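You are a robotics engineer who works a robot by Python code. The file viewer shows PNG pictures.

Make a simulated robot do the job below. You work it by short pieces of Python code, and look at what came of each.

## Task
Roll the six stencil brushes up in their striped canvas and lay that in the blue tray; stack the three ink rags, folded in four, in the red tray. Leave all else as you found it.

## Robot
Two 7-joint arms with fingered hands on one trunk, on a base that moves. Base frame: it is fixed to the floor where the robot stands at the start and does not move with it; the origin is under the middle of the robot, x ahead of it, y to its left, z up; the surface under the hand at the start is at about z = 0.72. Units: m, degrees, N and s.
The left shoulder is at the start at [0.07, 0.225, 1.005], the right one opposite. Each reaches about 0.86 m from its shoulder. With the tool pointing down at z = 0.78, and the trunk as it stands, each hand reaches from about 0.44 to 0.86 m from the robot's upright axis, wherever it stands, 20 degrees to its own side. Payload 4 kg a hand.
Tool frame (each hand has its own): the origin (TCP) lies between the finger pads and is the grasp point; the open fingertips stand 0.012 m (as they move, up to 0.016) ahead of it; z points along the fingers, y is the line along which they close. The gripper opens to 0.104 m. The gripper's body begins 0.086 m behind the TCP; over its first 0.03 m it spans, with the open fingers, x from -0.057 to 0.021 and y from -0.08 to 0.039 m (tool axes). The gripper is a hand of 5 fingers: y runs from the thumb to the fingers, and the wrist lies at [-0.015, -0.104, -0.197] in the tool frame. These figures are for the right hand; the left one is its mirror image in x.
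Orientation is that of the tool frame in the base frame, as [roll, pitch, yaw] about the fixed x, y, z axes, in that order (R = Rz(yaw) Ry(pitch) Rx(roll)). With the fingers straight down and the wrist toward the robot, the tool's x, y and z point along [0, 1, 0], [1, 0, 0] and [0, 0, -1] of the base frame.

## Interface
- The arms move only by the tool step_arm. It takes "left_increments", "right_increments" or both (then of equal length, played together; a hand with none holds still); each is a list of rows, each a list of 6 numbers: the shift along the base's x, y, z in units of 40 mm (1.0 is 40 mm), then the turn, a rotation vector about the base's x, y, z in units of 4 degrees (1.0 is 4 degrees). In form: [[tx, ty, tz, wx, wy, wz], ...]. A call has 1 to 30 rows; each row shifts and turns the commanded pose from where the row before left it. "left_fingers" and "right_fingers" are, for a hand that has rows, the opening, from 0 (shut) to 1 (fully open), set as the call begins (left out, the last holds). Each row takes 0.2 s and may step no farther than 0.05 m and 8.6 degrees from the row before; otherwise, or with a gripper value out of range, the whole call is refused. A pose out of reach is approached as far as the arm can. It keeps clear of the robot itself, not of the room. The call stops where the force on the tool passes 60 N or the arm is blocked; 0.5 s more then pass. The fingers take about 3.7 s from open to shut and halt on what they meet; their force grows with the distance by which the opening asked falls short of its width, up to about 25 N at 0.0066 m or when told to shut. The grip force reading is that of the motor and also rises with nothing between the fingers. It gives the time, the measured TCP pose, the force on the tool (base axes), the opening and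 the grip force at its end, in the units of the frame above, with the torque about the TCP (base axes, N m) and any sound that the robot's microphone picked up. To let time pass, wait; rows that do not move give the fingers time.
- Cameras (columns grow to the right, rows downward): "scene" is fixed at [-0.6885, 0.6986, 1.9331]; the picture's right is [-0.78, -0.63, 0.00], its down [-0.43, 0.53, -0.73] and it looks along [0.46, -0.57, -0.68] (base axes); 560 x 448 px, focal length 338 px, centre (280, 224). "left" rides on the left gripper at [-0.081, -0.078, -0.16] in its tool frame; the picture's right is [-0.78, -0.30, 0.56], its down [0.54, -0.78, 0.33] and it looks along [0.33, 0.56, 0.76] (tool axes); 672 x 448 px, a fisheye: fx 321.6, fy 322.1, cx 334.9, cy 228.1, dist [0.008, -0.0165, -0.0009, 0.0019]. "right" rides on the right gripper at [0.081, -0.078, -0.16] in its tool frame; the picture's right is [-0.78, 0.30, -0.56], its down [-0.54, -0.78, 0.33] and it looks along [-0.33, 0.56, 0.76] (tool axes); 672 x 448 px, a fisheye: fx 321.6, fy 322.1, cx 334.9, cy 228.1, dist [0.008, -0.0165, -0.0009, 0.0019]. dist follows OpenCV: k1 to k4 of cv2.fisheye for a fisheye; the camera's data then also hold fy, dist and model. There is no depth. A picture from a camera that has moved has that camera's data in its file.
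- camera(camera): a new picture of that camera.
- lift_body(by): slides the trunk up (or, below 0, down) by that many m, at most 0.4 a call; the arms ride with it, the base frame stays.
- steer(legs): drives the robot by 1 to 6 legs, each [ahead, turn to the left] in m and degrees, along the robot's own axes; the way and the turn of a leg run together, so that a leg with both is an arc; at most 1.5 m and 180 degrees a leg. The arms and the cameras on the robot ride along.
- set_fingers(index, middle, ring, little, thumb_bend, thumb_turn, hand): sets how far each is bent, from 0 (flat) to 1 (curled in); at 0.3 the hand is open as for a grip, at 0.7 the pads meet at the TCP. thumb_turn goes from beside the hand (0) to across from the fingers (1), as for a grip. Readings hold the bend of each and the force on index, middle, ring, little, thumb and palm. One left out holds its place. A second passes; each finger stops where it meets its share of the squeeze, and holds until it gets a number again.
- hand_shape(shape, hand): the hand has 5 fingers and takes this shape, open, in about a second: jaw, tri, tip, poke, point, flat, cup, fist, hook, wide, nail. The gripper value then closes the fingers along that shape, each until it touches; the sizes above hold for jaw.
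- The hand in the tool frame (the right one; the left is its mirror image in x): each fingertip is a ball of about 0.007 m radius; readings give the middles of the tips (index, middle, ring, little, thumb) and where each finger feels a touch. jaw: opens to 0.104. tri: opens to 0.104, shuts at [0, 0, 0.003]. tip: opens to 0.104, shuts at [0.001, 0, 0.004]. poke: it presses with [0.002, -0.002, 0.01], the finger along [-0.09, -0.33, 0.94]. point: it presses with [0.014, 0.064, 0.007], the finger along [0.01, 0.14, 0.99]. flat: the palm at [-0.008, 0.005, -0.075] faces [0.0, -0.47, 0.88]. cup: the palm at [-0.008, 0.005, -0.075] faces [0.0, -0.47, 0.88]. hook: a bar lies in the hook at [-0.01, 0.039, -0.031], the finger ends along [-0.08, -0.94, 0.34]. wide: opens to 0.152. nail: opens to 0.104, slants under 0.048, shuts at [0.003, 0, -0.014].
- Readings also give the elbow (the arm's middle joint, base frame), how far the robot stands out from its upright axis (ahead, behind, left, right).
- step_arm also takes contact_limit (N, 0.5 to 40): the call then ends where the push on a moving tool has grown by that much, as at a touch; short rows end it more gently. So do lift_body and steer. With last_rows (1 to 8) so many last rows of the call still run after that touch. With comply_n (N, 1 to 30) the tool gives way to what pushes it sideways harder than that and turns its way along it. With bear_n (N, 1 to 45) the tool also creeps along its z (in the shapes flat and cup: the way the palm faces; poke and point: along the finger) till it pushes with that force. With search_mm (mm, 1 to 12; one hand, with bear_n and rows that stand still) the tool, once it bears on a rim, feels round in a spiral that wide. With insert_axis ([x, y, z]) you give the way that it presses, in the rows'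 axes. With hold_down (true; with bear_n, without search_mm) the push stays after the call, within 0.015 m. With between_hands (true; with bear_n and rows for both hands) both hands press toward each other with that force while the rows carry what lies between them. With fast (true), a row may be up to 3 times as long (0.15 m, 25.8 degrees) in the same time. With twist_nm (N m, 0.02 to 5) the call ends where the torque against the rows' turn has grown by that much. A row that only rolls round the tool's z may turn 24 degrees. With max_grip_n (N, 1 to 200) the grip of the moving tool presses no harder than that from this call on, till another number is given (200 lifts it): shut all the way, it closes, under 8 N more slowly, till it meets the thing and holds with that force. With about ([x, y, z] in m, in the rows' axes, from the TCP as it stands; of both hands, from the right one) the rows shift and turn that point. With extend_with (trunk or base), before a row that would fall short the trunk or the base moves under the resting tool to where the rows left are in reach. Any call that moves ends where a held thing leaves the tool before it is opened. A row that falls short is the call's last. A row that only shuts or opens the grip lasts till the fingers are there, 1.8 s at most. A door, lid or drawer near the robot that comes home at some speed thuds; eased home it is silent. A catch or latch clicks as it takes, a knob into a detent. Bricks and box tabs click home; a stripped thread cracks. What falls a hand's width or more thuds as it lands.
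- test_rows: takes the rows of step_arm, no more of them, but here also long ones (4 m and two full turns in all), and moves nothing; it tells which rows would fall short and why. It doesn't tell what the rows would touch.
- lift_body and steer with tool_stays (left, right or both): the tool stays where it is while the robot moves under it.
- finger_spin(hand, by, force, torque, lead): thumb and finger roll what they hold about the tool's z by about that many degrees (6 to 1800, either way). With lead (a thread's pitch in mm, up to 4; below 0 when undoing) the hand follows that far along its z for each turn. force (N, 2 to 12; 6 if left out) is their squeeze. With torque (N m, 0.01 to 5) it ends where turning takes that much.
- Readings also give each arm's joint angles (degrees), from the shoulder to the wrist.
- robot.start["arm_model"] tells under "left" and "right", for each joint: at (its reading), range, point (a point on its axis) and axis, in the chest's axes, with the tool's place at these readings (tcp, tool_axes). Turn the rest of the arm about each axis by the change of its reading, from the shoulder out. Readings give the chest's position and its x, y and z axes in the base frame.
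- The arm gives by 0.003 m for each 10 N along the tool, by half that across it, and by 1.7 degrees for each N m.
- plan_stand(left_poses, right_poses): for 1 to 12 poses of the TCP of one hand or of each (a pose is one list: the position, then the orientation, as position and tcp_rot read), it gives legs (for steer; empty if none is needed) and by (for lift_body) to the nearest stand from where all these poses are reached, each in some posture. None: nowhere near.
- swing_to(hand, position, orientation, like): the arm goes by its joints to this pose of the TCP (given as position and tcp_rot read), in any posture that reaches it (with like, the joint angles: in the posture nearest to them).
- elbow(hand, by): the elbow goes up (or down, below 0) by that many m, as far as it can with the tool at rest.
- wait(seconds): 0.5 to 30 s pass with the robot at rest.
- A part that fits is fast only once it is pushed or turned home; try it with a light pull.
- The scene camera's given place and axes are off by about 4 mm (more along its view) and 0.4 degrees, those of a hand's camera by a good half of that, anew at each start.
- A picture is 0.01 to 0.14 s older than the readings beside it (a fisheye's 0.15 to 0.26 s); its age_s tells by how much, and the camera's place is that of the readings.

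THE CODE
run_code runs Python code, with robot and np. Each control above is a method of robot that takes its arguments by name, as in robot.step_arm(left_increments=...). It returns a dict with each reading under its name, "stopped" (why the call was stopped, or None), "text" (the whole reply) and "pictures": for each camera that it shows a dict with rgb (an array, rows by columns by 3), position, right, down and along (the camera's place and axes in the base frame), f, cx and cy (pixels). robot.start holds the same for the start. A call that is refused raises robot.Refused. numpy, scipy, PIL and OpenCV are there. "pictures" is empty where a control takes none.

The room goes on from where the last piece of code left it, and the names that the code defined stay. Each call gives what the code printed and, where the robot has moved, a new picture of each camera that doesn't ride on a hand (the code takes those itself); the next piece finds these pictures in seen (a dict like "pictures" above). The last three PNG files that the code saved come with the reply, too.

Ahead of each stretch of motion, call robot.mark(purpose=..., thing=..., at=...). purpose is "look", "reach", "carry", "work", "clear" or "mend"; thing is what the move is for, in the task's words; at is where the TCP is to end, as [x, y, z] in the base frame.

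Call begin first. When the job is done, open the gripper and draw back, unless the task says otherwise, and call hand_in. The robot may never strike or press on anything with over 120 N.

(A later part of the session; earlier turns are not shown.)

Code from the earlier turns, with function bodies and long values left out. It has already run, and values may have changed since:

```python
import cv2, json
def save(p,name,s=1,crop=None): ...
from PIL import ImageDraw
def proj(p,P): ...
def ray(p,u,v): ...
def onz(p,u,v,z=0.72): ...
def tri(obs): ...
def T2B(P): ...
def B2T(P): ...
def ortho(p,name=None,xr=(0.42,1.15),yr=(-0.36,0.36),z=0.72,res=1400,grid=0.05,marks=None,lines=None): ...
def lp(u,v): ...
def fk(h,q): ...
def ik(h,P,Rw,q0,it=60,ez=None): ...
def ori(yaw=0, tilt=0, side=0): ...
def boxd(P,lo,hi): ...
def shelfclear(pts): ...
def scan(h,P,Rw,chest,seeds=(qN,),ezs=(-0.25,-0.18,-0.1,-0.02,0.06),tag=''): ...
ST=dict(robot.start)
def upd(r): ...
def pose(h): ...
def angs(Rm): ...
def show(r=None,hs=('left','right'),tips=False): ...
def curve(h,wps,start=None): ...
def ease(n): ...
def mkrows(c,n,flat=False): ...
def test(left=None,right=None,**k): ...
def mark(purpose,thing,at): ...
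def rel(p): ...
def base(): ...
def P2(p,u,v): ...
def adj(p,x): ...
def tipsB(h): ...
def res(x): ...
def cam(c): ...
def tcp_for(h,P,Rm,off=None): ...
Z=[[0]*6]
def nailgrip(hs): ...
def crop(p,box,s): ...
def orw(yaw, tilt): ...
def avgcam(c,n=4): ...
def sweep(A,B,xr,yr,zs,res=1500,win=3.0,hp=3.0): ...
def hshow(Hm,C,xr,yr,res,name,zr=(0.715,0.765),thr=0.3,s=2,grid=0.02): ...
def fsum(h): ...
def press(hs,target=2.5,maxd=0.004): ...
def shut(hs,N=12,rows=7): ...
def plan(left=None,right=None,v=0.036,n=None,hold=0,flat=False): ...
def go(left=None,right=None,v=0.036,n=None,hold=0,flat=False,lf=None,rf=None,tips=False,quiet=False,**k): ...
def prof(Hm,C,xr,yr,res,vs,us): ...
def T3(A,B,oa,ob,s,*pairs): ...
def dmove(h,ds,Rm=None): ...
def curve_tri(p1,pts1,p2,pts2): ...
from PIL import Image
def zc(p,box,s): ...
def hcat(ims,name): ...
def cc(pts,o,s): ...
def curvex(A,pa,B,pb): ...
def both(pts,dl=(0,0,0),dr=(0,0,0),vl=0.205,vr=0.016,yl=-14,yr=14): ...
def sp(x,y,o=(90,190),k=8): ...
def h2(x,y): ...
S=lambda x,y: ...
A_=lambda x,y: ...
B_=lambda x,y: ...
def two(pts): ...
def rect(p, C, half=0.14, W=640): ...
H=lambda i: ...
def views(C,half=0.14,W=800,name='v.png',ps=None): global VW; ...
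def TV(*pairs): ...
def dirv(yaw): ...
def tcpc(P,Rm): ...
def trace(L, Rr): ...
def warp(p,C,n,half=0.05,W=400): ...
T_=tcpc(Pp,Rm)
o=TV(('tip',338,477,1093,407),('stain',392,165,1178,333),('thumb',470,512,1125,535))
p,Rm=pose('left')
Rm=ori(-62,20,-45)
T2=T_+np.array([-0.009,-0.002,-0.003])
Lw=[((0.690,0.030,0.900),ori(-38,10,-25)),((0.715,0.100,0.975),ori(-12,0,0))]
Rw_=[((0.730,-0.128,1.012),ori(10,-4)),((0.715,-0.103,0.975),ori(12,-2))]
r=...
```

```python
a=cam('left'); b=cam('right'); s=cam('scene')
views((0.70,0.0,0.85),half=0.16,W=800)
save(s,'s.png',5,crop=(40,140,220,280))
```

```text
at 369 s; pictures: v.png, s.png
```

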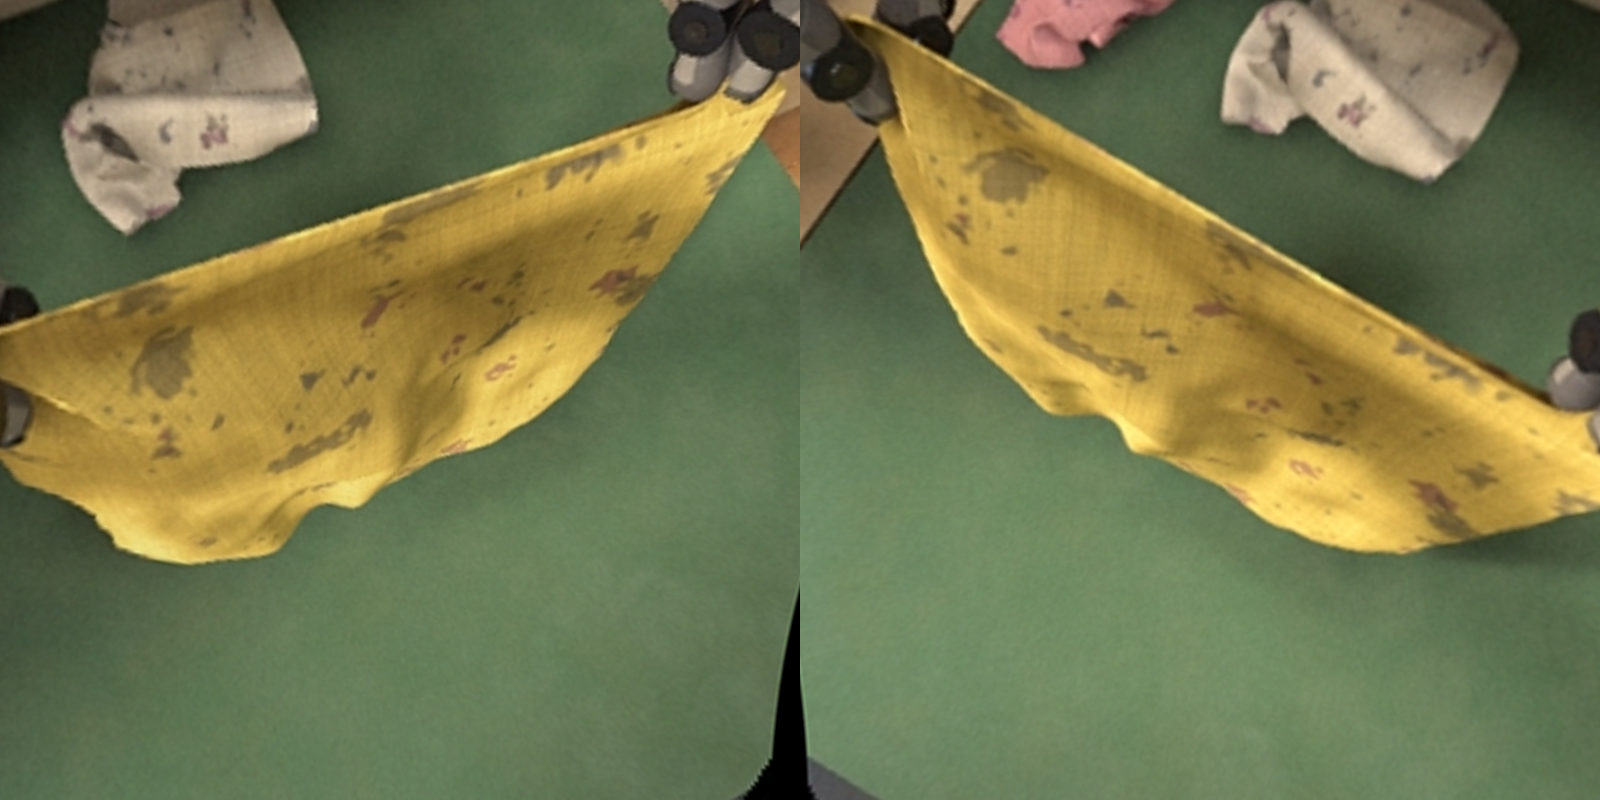

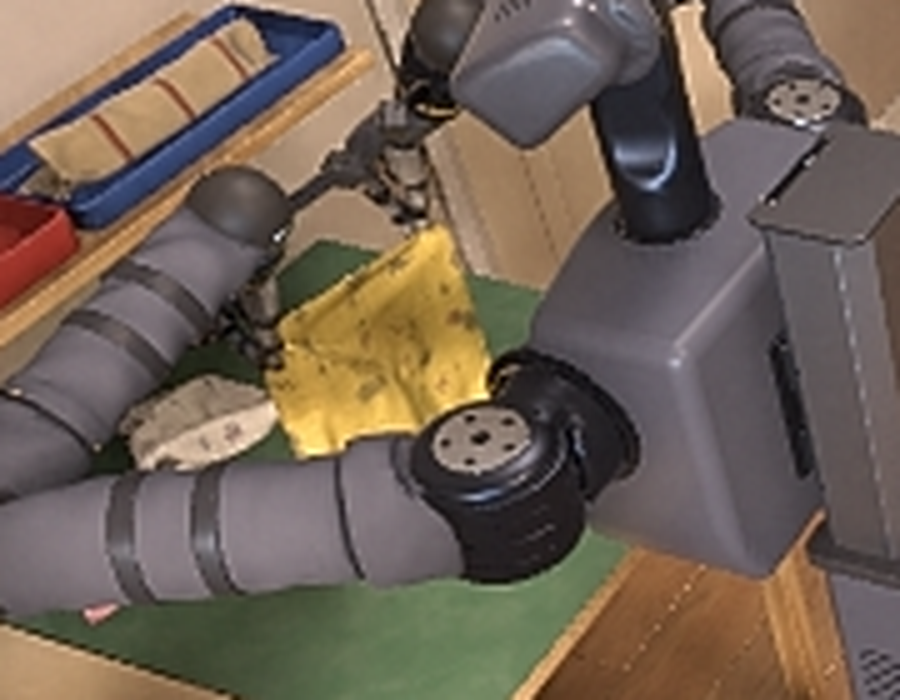

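```python
o=TV(('w1',355,507,1135,455),('w2',280,552,1055,413),('red',455,447,1238,493),('ring',498,370,1303,468),('red2',612,282,1432,495),('tri',310,380,1115,298),('olv',163,362,1008,175),('pink',375,310,1212,308),('sp',207,541,995,345),('top',385,238,1228,243),('wh_near',130,232,1225,118),('wh2',155,215,1270,130),('whR',315,125,1432,180))
ortho(a,'oa.png',xr=(0.80,1.12),yr=(-0.12,0.30),res=2000);ortho(b,'ob.png',xr=(0.80,1.12),yr=(-0.12,0.30),res=2000)
hcat([Image.open('oa.png'),Image.open('ob.png')],'o.png')
```

```text
w1 [0.6869 0.0329 0.7295] [0.6 0.6]
w2 [0.6816 0.0769 0.7539] [-0.6 -0.8]
red [ 0.6897 -0.0278  0.7514] [0.2 0.2]
ring [ 0.7009 -0.0497  0.8198] [0.1 0.1]
red2 [ 0.7016 -0.0937  0.8685] [-0.2 -0.2]
tri [0.7003 0.0308 0.917 ] [-0.5 -0.5]
olv [0.7068 0.0635 0.9561] [0.2 0.2]
pink [0.7132 0.0022 0.9137] [0.1 0.1]
sp [0.6866 0.0942 0.8277] [-0. -0.]
top [ 0.7127 -0.0015  0.9604] [-1.3 -1.2]
wh_near [0.8986 0.0844 0.7337] [-0.2 -0.1]
wh2 [0.9514 0.0718 0.6637] [-0.1 -0.1]
whR [ 0.9163 -0.0471  0.7358] [0.1 0.1]
at 369 s; pictures: oa.png, ob.png, o.png
```

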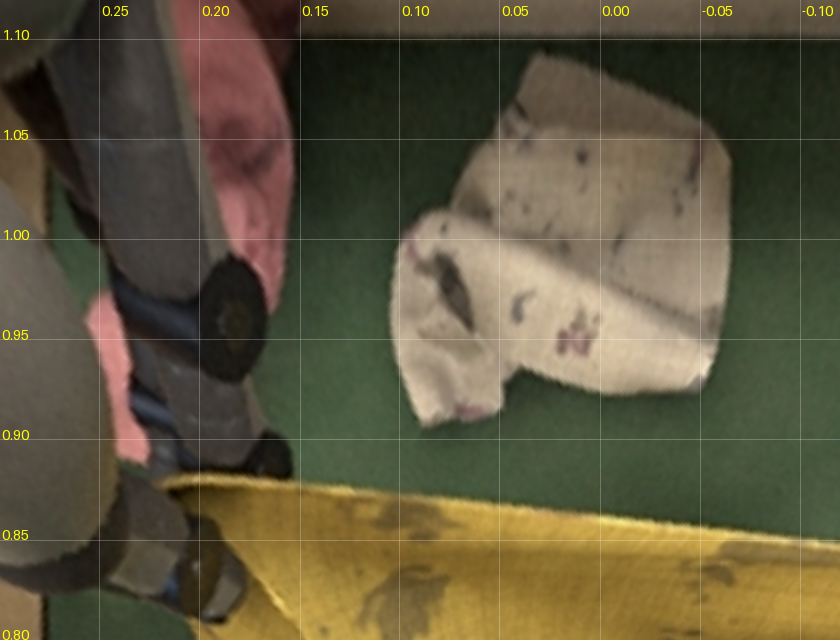

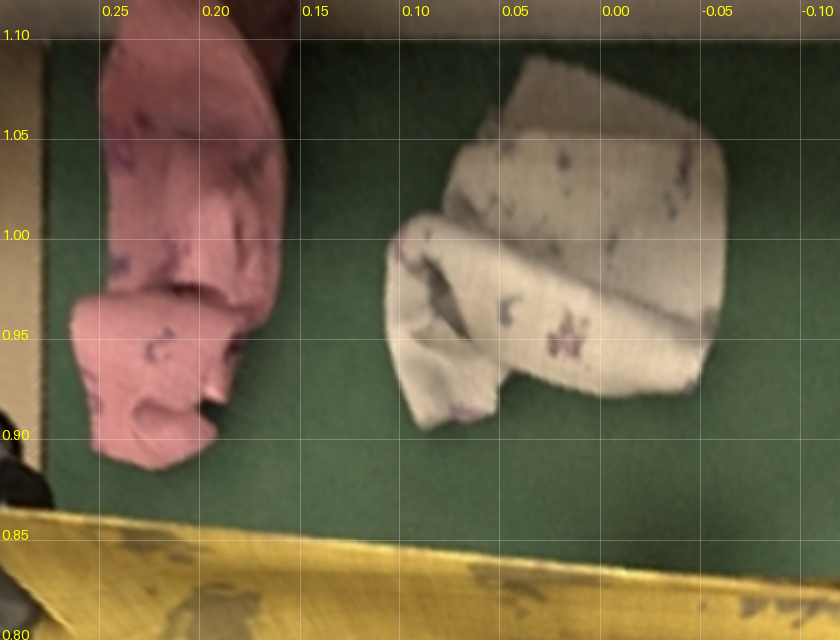

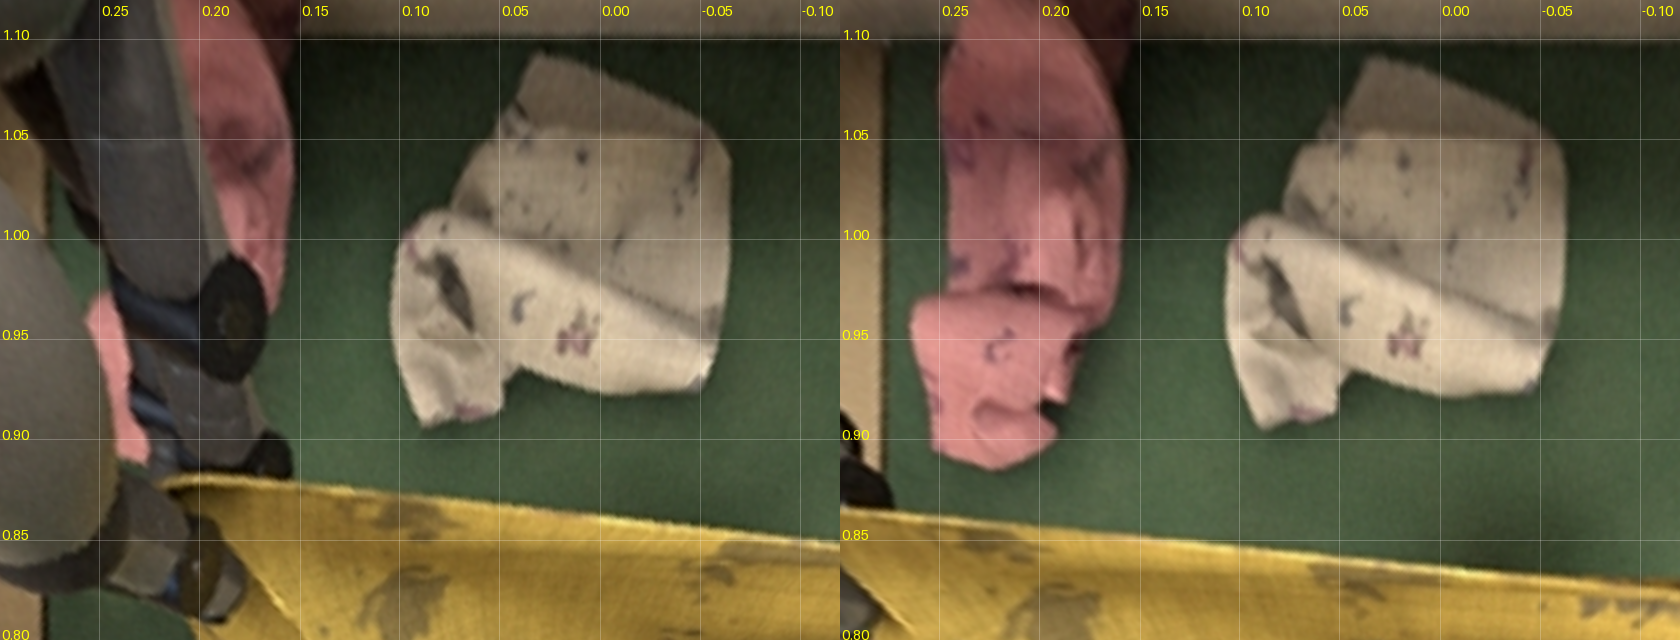

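```python
a=cam('left'); b=cam('right'); s=cam('scene')
def warp(p,C,n,half=0.05,W=400,grid=0):
    n=np.array(n,float);n/=np.linalg.norm(n);e1=np.cross([0,0,1.],n);e1/=np.linalg.norm(e1);e2=np.cross(n,e1)
    g=(np.arange(W)+.5)/W*2*half-half
    P=T2B(np.array(C)+g[None,:,None]*e1-g[:,None,None]*e2)
    uv=proj(p,P).astype(np.float32)
    im=Image.fromarray(cv2.remap(p['rgb'],uv[...,0],uv[...,1],cv2.INTER_CUBIC))
    if grid:
        d=ImageDraw.Draw(im,'RGBA')
        for x in np.arange(-int(half/grid),int(half/grid)+1)*grid:
            k=(x+half)/2/half*W;d.line([(k,0),(k,W)],fill=(255,255,255,70));d.line([(0,k),(W,k)],fill=(255,255,255,70))
    return im
hcat([warp(p,(0.70,0,0.85),(-1,0,0.1),0.17,560,0.05) for p in (a,b,s)],'w.png')
print(B2T(a['position']),B2T(b['position']),B2T(s['position']))
```

```text
[0.62399445 0.0373769  1.13307773] [ 0.62575849 -0.03819243  1.14367813] [-0.40336729  0.89407441  1.9331    ]
at 369 s; pictures: w.png
```

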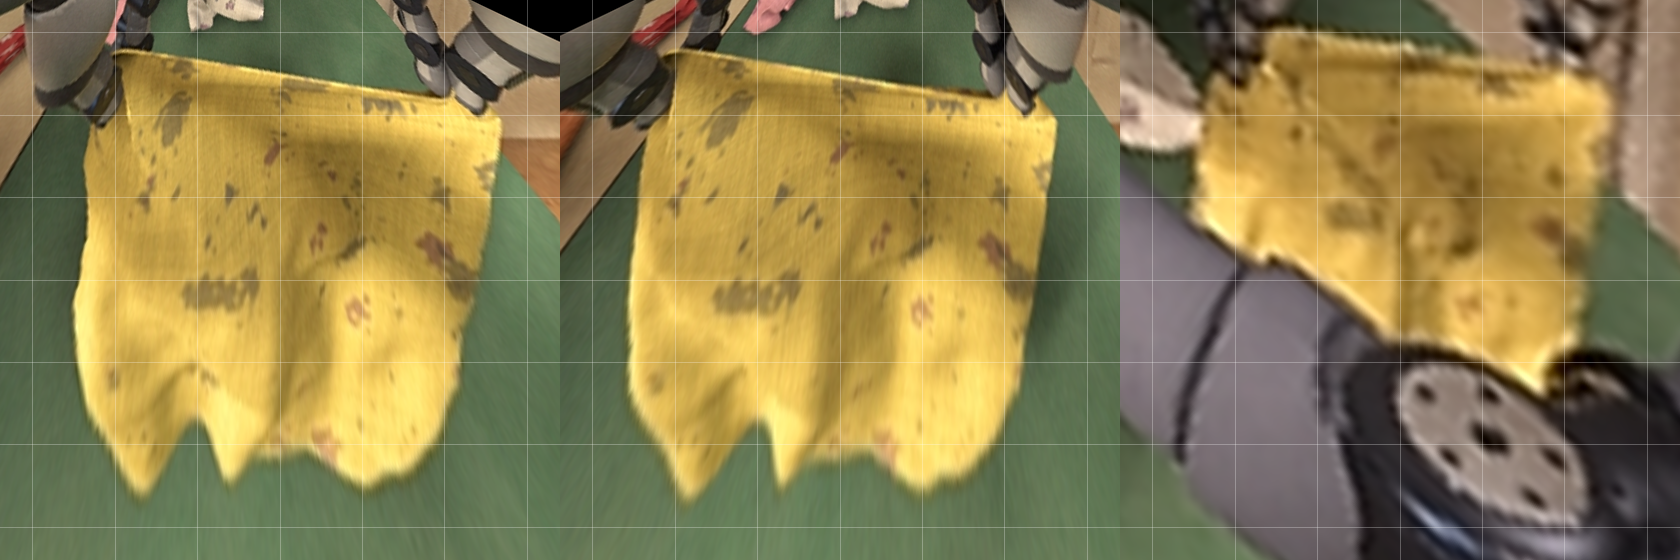

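```python
RL=ori(-12,0,0);RR=ori(12,-2)
path=[(0.745,0.962),(0.79,0.930),(0.83,0.888),(0.853,0.855)]
Lw=[((u,0.100,z-0.014),RL) for u,z in path]
Rw_=[((u,-0.103,z),RR) for u,z in path]
r=test(left=Lw,right=Rw_,v=0.022)
if 'every row is in reach' in r['text']:
    mark('work','yellow ink rag, lay the lower half',Lw[-1][0])
    r=go(left=Lw,right=Rw_,v=0.022)
    a=cam('left'); b=cam('right')
    views((0.78,0.0,0.74),half=0.16,W=800)
```

```text
11 rows: every row is in reach
left [0.853  0.1006 0.8413] [-12.1   0.1   0.5] F [4.6, 0.5, -4.1] w 0.0 gf 11.7 [0.1, 0.1, 0.0, 0.0, 0.0, 0.0] q [ 81  32 -86  99  50 -71  61] elb [0.62 0.41 1.04]
right [ 0.8527 -0.1025  0.8543] [11.7 -2.  -0.3] F [0.6, 0.0, -0.2] w 0.0 gf 12.4 [0.0, 0.0, 0.0, 0.1, 0.1, 0.0] q [  82   41  -85  101 -123   68 -128] elb [ 0.58 -0.39  1.05]
t 371.7
at 372 s; pictures: scene, v.png
```

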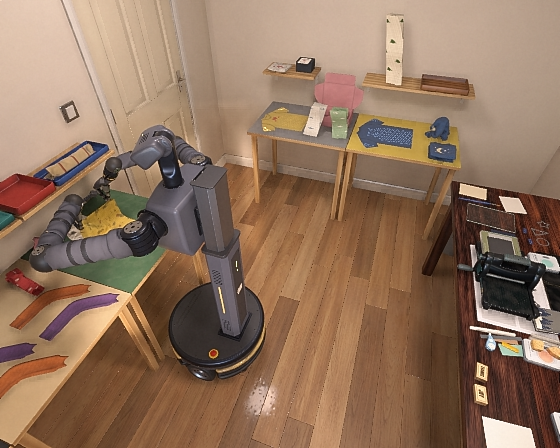

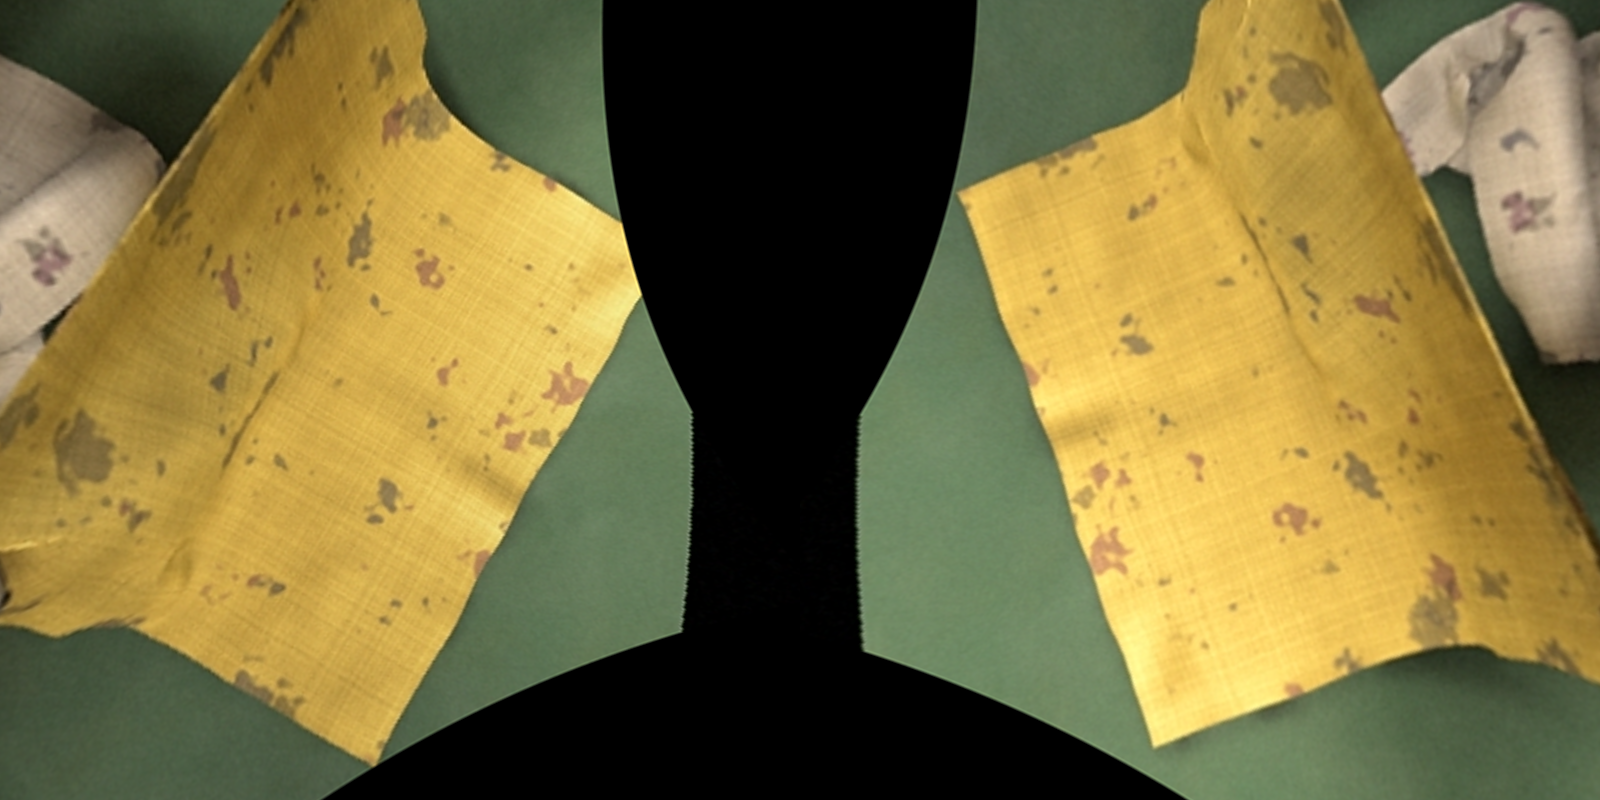

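```python
a=cam('left'); b=cam('right')
views((0.78,0.0,0.74),half=0.16,W=800)
o=TV(('NL',375,766,960,192),('redR',568,385,1108,552),('ring',429,270,1292,517),('edgeR1',549,183,1294,688),('edgeR2',500,160,1350,660),('olvR',425,115,1435,618),('stR',382,63,1493,582),('edgeL1',268,690,1068,155),('red2',130,513,1235,98),('olv',85,450,1298,82),('pink',230,283,1378,307))
def OZ(i,x,y,z=0.722): 
    X=B2T(onz(VW[i][0],*VW[i][1](x-VW[i][2],y),z));print(np.round(X,4));return X
NR=OZ(1,1153,747);NL=OZ(0,375,766);OZ(1,960,192)
print(np.linalg.norm(NR-NL))
hcat([Image.fromarray(p['rgb']).resize((840,560),Image.LANCZOS) for p in (a,b)],'ab.png')
```

```text
NL [0.7248 0.1317 0.7228] [-0.2 -0.3]
redR [ 0.7206 -0.0388  0.7287] [-0.  -0.1]
ring [ 0.7945 -0.0583  0.7273] [0.4 0.4]
edgeR1 [ 0.7652 -0.1184  0.7272] [0.1 0.1]
edgeR2 [ 0.7896 -0.1183  0.7275] [-0.2 -0.2]
olvR [ 0.8252 -0.1148  0.7412] [0.3 0.2]
stR [ 0.8379 -0.101   0.7838] [ 0. -0.]
edgeL1 [0.7751 0.1241 0.7284] [-0. -0.]
red2 [0.8273 0.0728 0.8128] [0.4 0.4]
olv [0.841  0.0611 0.8282] [-0.2 -0.1]
pink [ 0.8458 -0.0034  0.7862] [0. 0.]
[ 0.7045 -0.1158  0.722 ]
[0.7243 0.1321 0.722 ]
[0.725  0.1322 0.722 ]
0.24862263350482405
at 372 s; pictures: v.png, ab.png
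```

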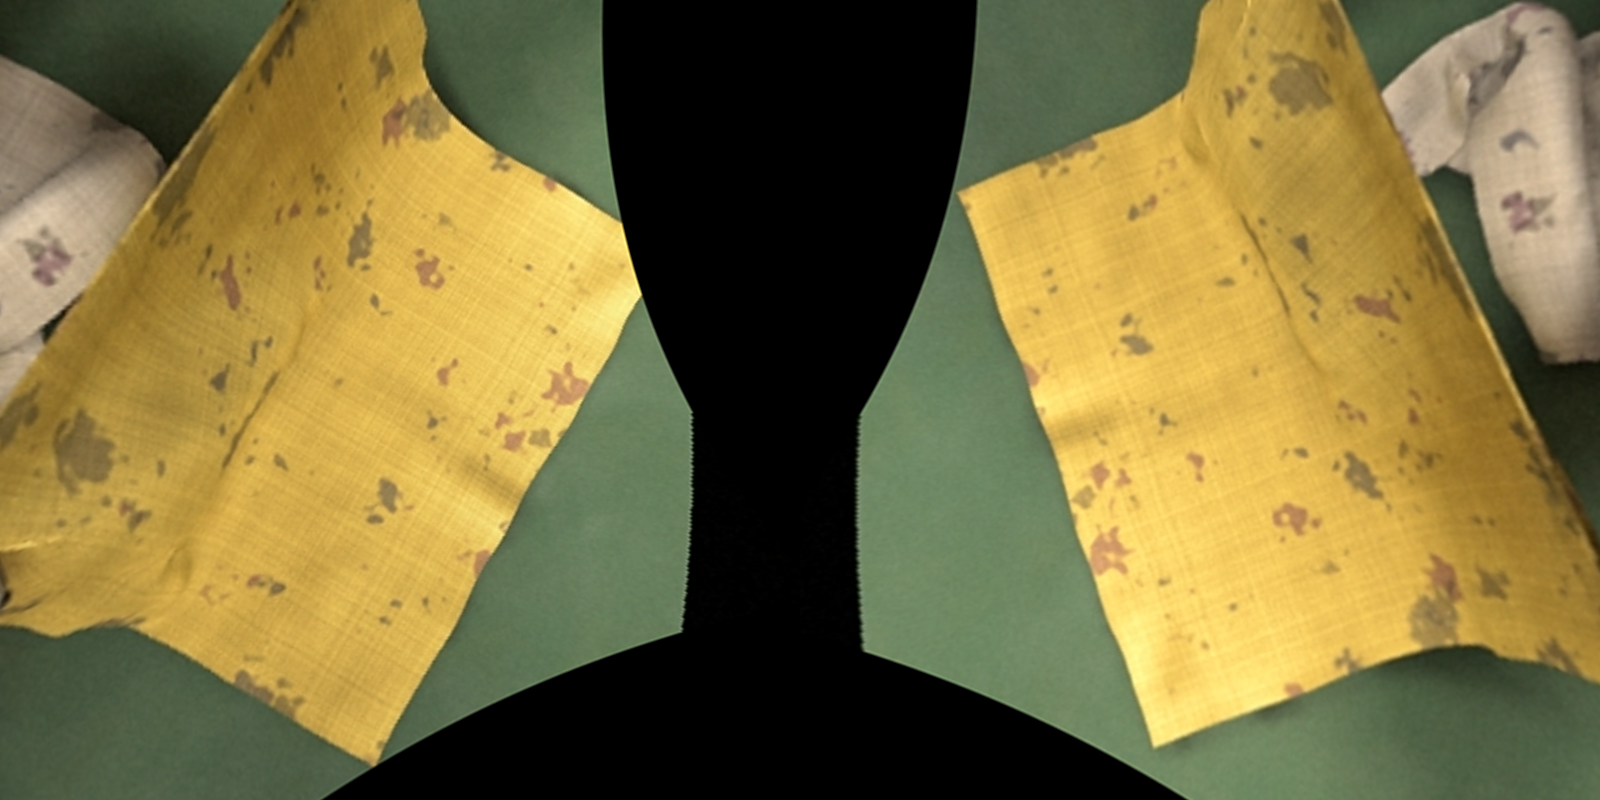

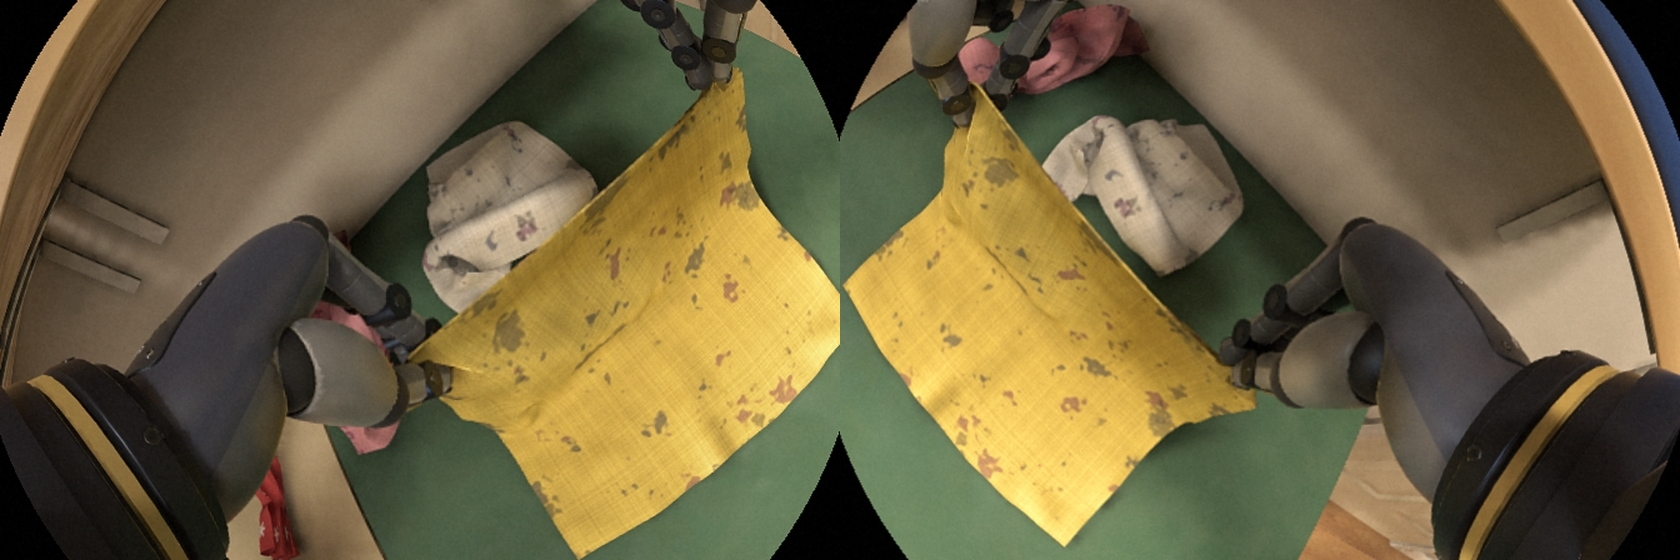

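```python
Lw=[((0.812,0.103,0.817),RL),((0.768,0.106,0.780),RL),((0.739,0.108,0.742),RL)]
Rw_=[((0.802,-0.100,0.826),RR),((0.750,-0.097,0.785),RR),((0.716,-0.094,0.742),RR)]
r=test(left=Lw,right=Rw_,v=0.022)
if 'every row is in reach' in r['text']:
    mark('work','yellow ink rag, first fold',Lw[-1][0])
    r=go(left=Lw,right=Rw_,v=0.022)
    a=cam('left'); b=cam('right')
    views((0.77,0.0,0.73),half=0.16,W=800)
    hcat([Image.fromarray(p['rgb']).resize((840,560),Image.LANCZOS) for p in (a,b)],'ab.png')
```

```text
10 rows: every row is in reach
left [0.7393 0.1077 0.7422] [-12.1  -0.   -0.2] F [4.8, 0.3, -2.2] w 0.0 gf 11.8 [0.0, 0.1, 0.1, 0.0, 0.1, 0.1] q [ 68  38 -94 118  30 -73  78] elb [0.58 0.45 0.98]
right [ 0.7163 -0.0942  0.7425] [12.1 -1.9  0.2] F [0.0, 0.7, 1.0] w 0.0 gf 11.8 [0.0, 0.0, 0.0, 0.0, 0.1, 0.0] q [  68   48  -94  124 -148   69 -106] elb [ 0.54 -0.42  1.  ]
t 374.3
at 374 s; pictures: scene, v.png, ab.png
```

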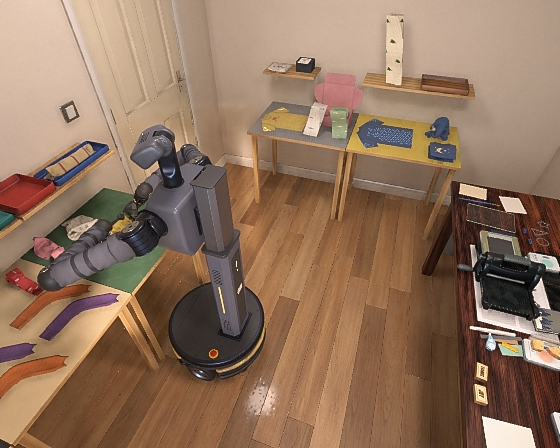

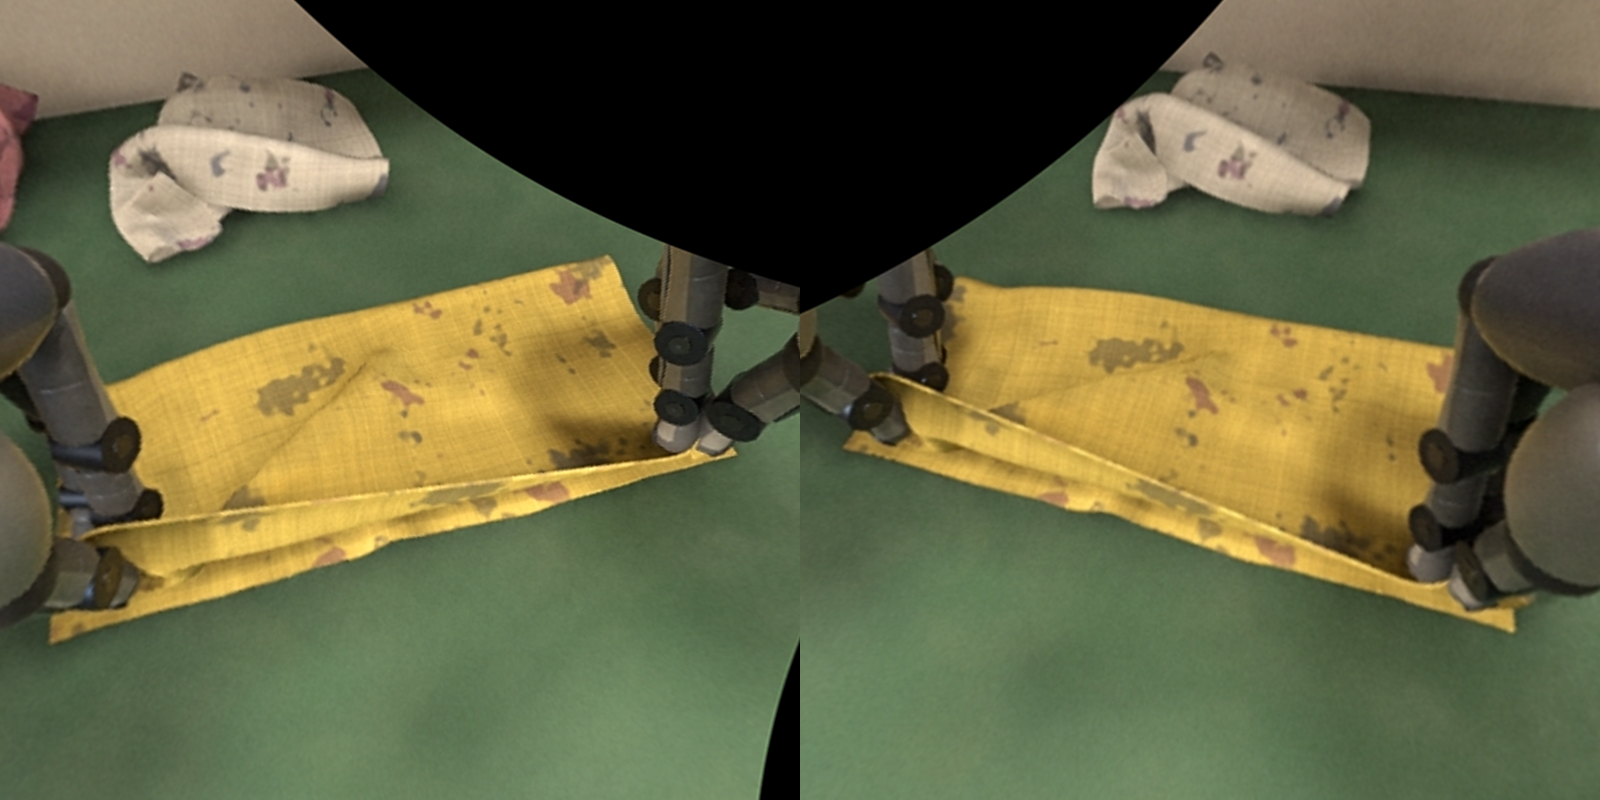

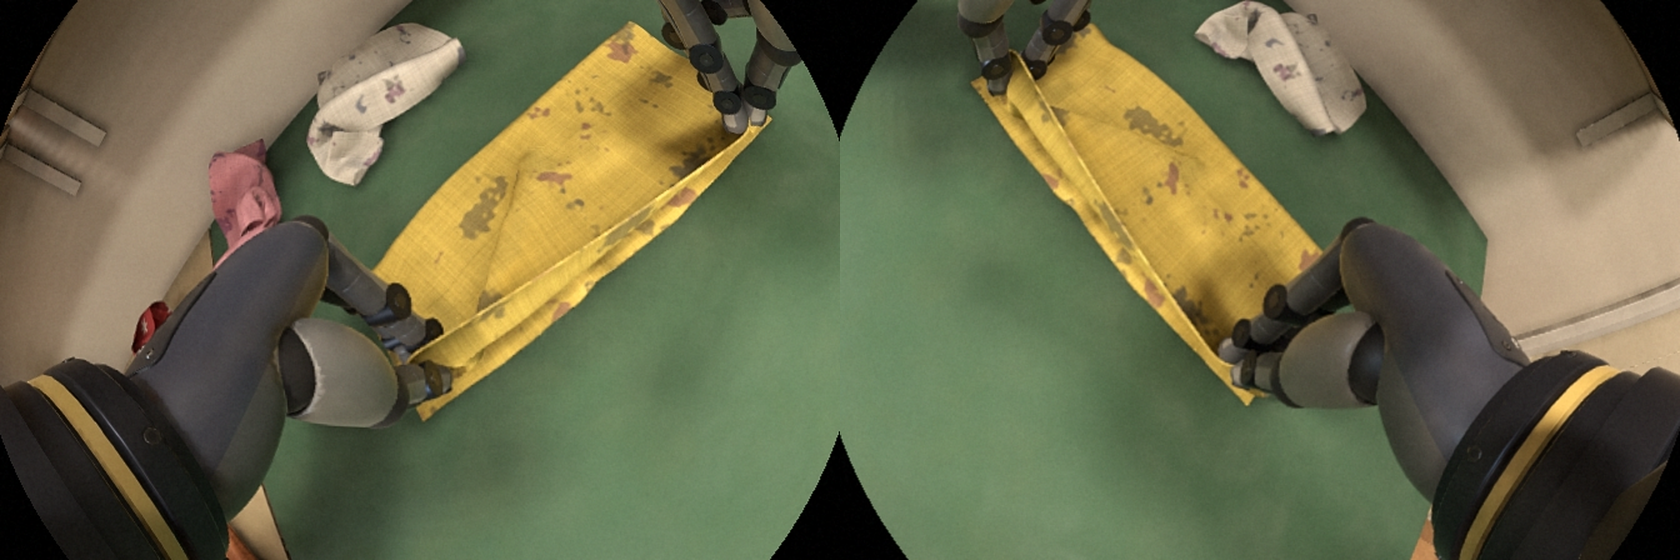

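```python
o=TV(('NL',50,643,845,448),('NR',737,456,1515,632),('st',247,513,992,422),('st2',245,497,1008,408),('mid',460,492,1170,492),('pink',400,393,1200,395),('olv',300,385,1135,353),('red',427,309,1283,335),('red2',570,288,1442,375),('lipL',100,532,883,376),('w1',150,262,1097,207),('w2',195,243,1140,203),('w3',160,173,1125,140),('w4',188,78,1213,57),('w5',272,177,1235,163),('w6',383,185,1333,208))
ortho(a,'oa.png',xr=(0.66,0.90),yr=(-0.17,0.17),res=2400,z=0.726);ortho(b,'ob.png',xr=(0.66,0.90),yr=(-0.17,0.17),res=2400,z=0.726)
hcat([Image.open('oa.png'),Image.open('ob.png')],'o.png')
import os;os.remove('oa.png');os.remove('ob.png')
```

```text
NL [0.7254 0.1342 0.7195] [0.1 0.2]
NR [ 0.7045 -0.1157  0.7214] [-0.1 -0.1]
st [0.7295 0.0638 0.7516] [0.8 1.3]
st2 [0.739  0.0639 0.7462] [0. 0.]
mid [ 0.7175 -0.0011  0.7456] [-0.3 -0.5]
pink [ 7.701e-01 -3.000e-04  7.334e-01] [0.3 0.5]
olv [0.7972 0.0351 0.7221] [0.4 0.5]
red [ 0.8108 -0.0285  0.7332] [0.4 0.5]
red2 [ 0.7976 -0.0933  0.7366] [0.3 0.4]
lipL [0.7311 0.1001 0.7645] [0.4 0.6]
w1 [0.9041 0.0881 0.7222] [0.5 0.5]
w2 [0.9092 0.0639 0.7244] [0.3 0.3]
w3 [0.9058 0.0676 0.7644] [1.9 1.5]
w4 [1.0141 0.0427 0.7637] [-0.1 -0.1]
w5 [0.9353 0.0143 0.7389] [-0.5 -0.5]
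w6 [ 0.9129 -0.0434  0.7331] [0.3 0.4]
at 374 s; pictures: o.png
```

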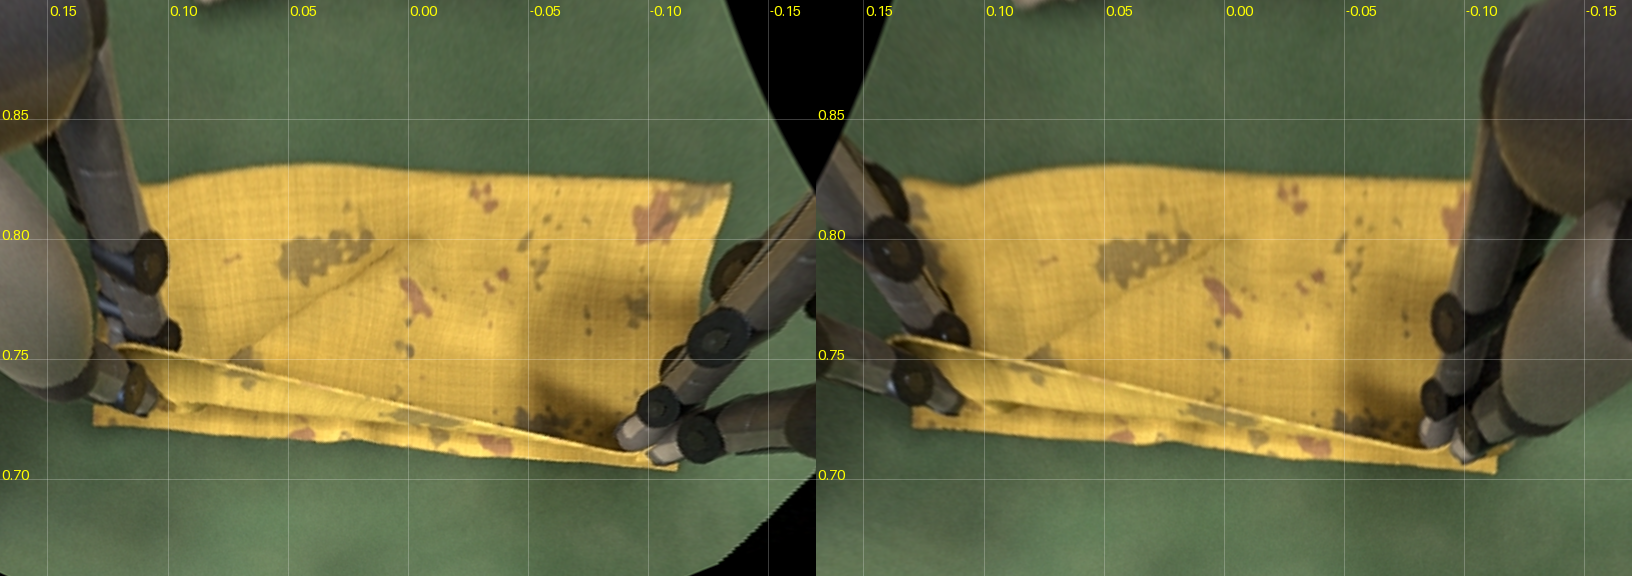

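```python
mark('work','yellow ink rag, even the edges',(0.759,0.110,0.743))
r=go(left=[((0.759,0.110,0.743),RL)],right=[((0.721,-0.094,0.742),RR)],n=4,quiet=True)
a=cam('left'); b=cam('right')
ortho(a,'oa.png',xr=(0.66,0.90),yr=(-0.17,0.17),res=2400,z=0.726);ortho(b,'ob.png',xr=(0.66,0.90),yr=(-0.17,0.17),res=2400,z=0.726)
def o2(xr,yr,z=0.726,res=2400,name='o.png',ps=None):
    ims=[]
    for p in (ps or (a,b)):
        ortho(p,'/tmp/_o.png',xr=xr,yr=yr,res=res,z=z);ims.append(Image.open('/tmp/_o.png').copy())
    os.remove('/tmp/_o.png');hcat(ims,name)
os.remove('oa.png');os.remove('ob.png')
o2((0.66,0.90),(-0.17,0.17))
views((0.77,0.0,0.73),half=0.16,W=800)
```

```text
at 376 s; pictures: scene, o.png, v.png
```

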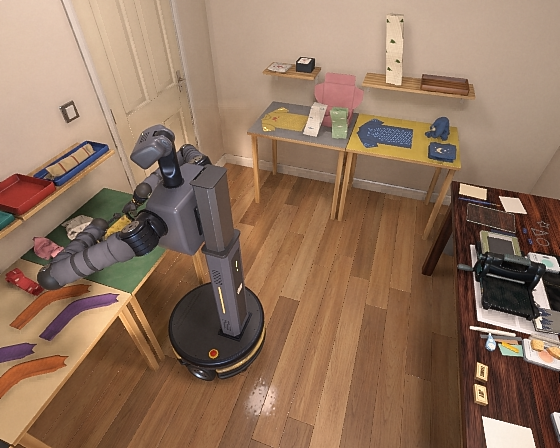

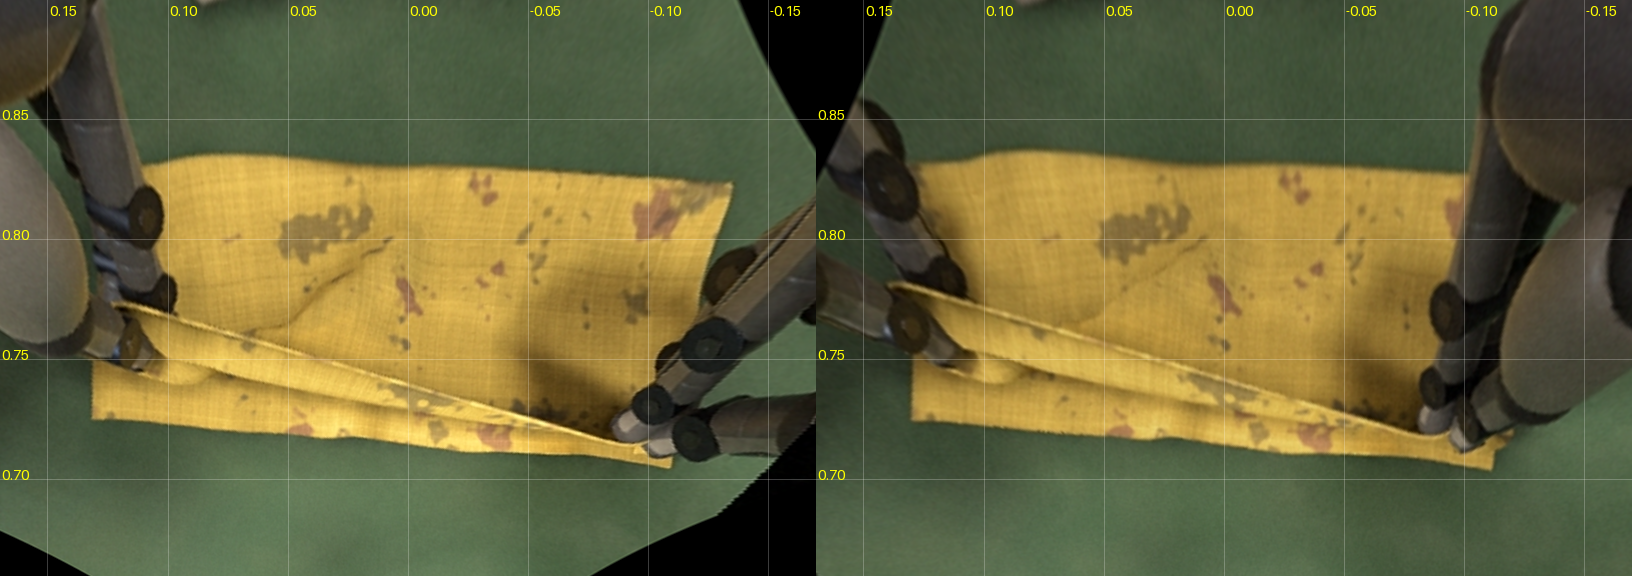

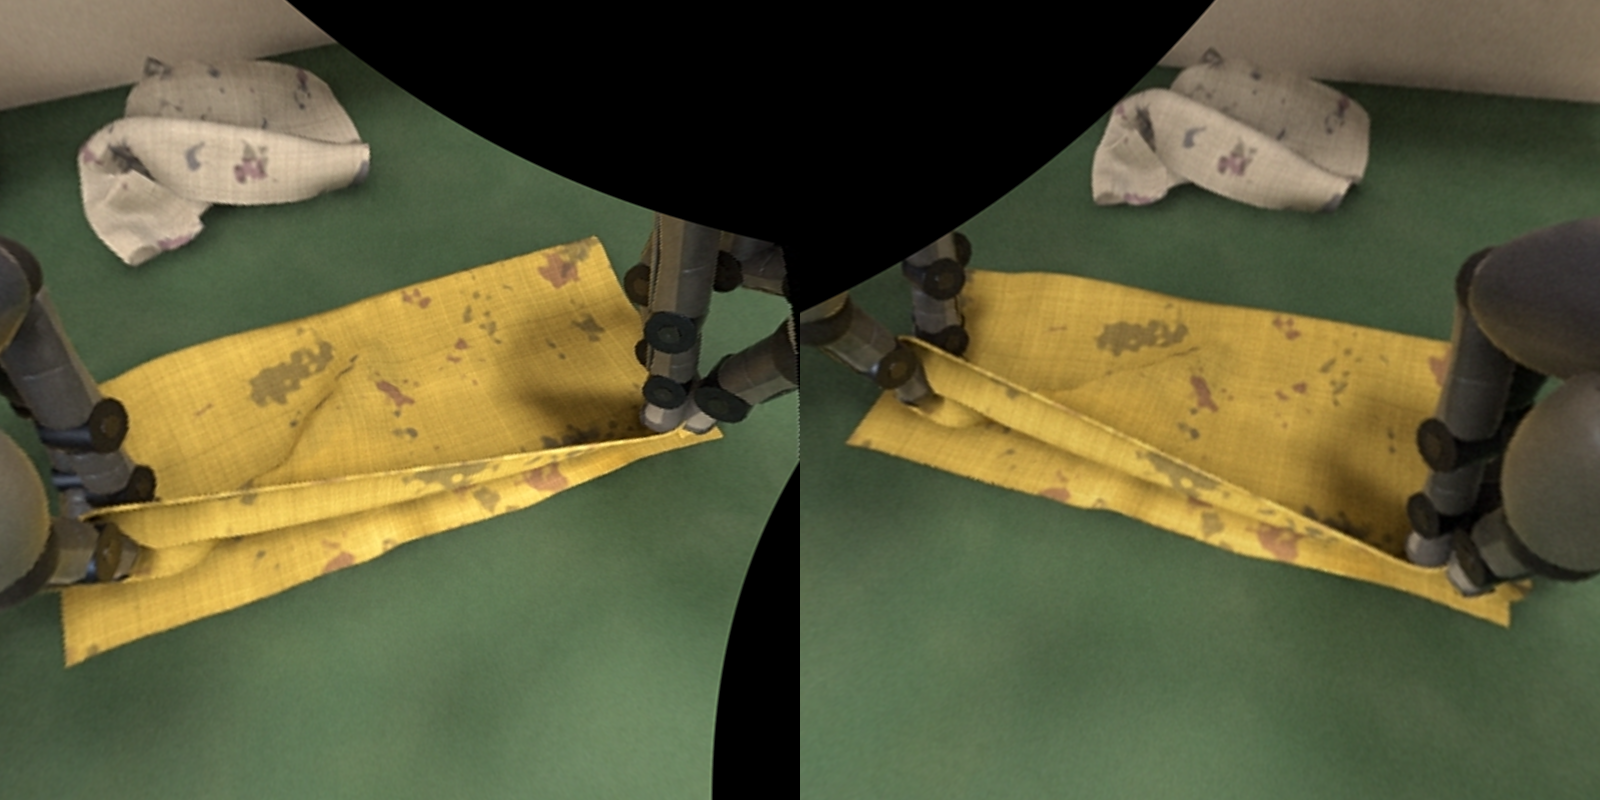

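```python
mark('clear','yellow ink rag',(0.755,0.112,0.80))
r=robot.step_arm(left_increments=Z*2,right_increments=Z*2,left_fingers=0.5,right_fingers=0.4);upd(r)
r=go(left=[((0.755,0.113,0.775),RL),((0.755,0.115,0.81),ori(-20,0))],right=[((0.718,-0.100,0.775),RR),((0.718,-0.135,0.82),RR)],v=0.025)
a=cam('left'); b=cam('right')
o2((0.66,0.90),(-0.17,0.17))
views((0.77,0.0,0.73),half=0.16,W=800)
```

```text
left [0.7548 0.1148 0.8106] [-20.   -0.1   0.2] F [2.8, 2.8, -4.4] w 0.0517 gf 0.0 [0.1, 0.1, 0.1, 0.0, 0.0, 0.0] q [ 77  42 -90 120  44 -70  66] elb [0.58 0.46 1.03]
right [ 0.7177 -0.135   0.8203] [12.2 -1.9  0.3] F [0.1, 0.1, -2.0] w 0.0421 gf 0.0 [0.0, 0.0, 0.1, 0.0, 0.0, 0.1] q [  76   58  -88  130 -134   71 -114] elb [ 0.51 -0.46  1.04]
t 378.3
at 378 s; pictures: scene, o.png, v.png
```

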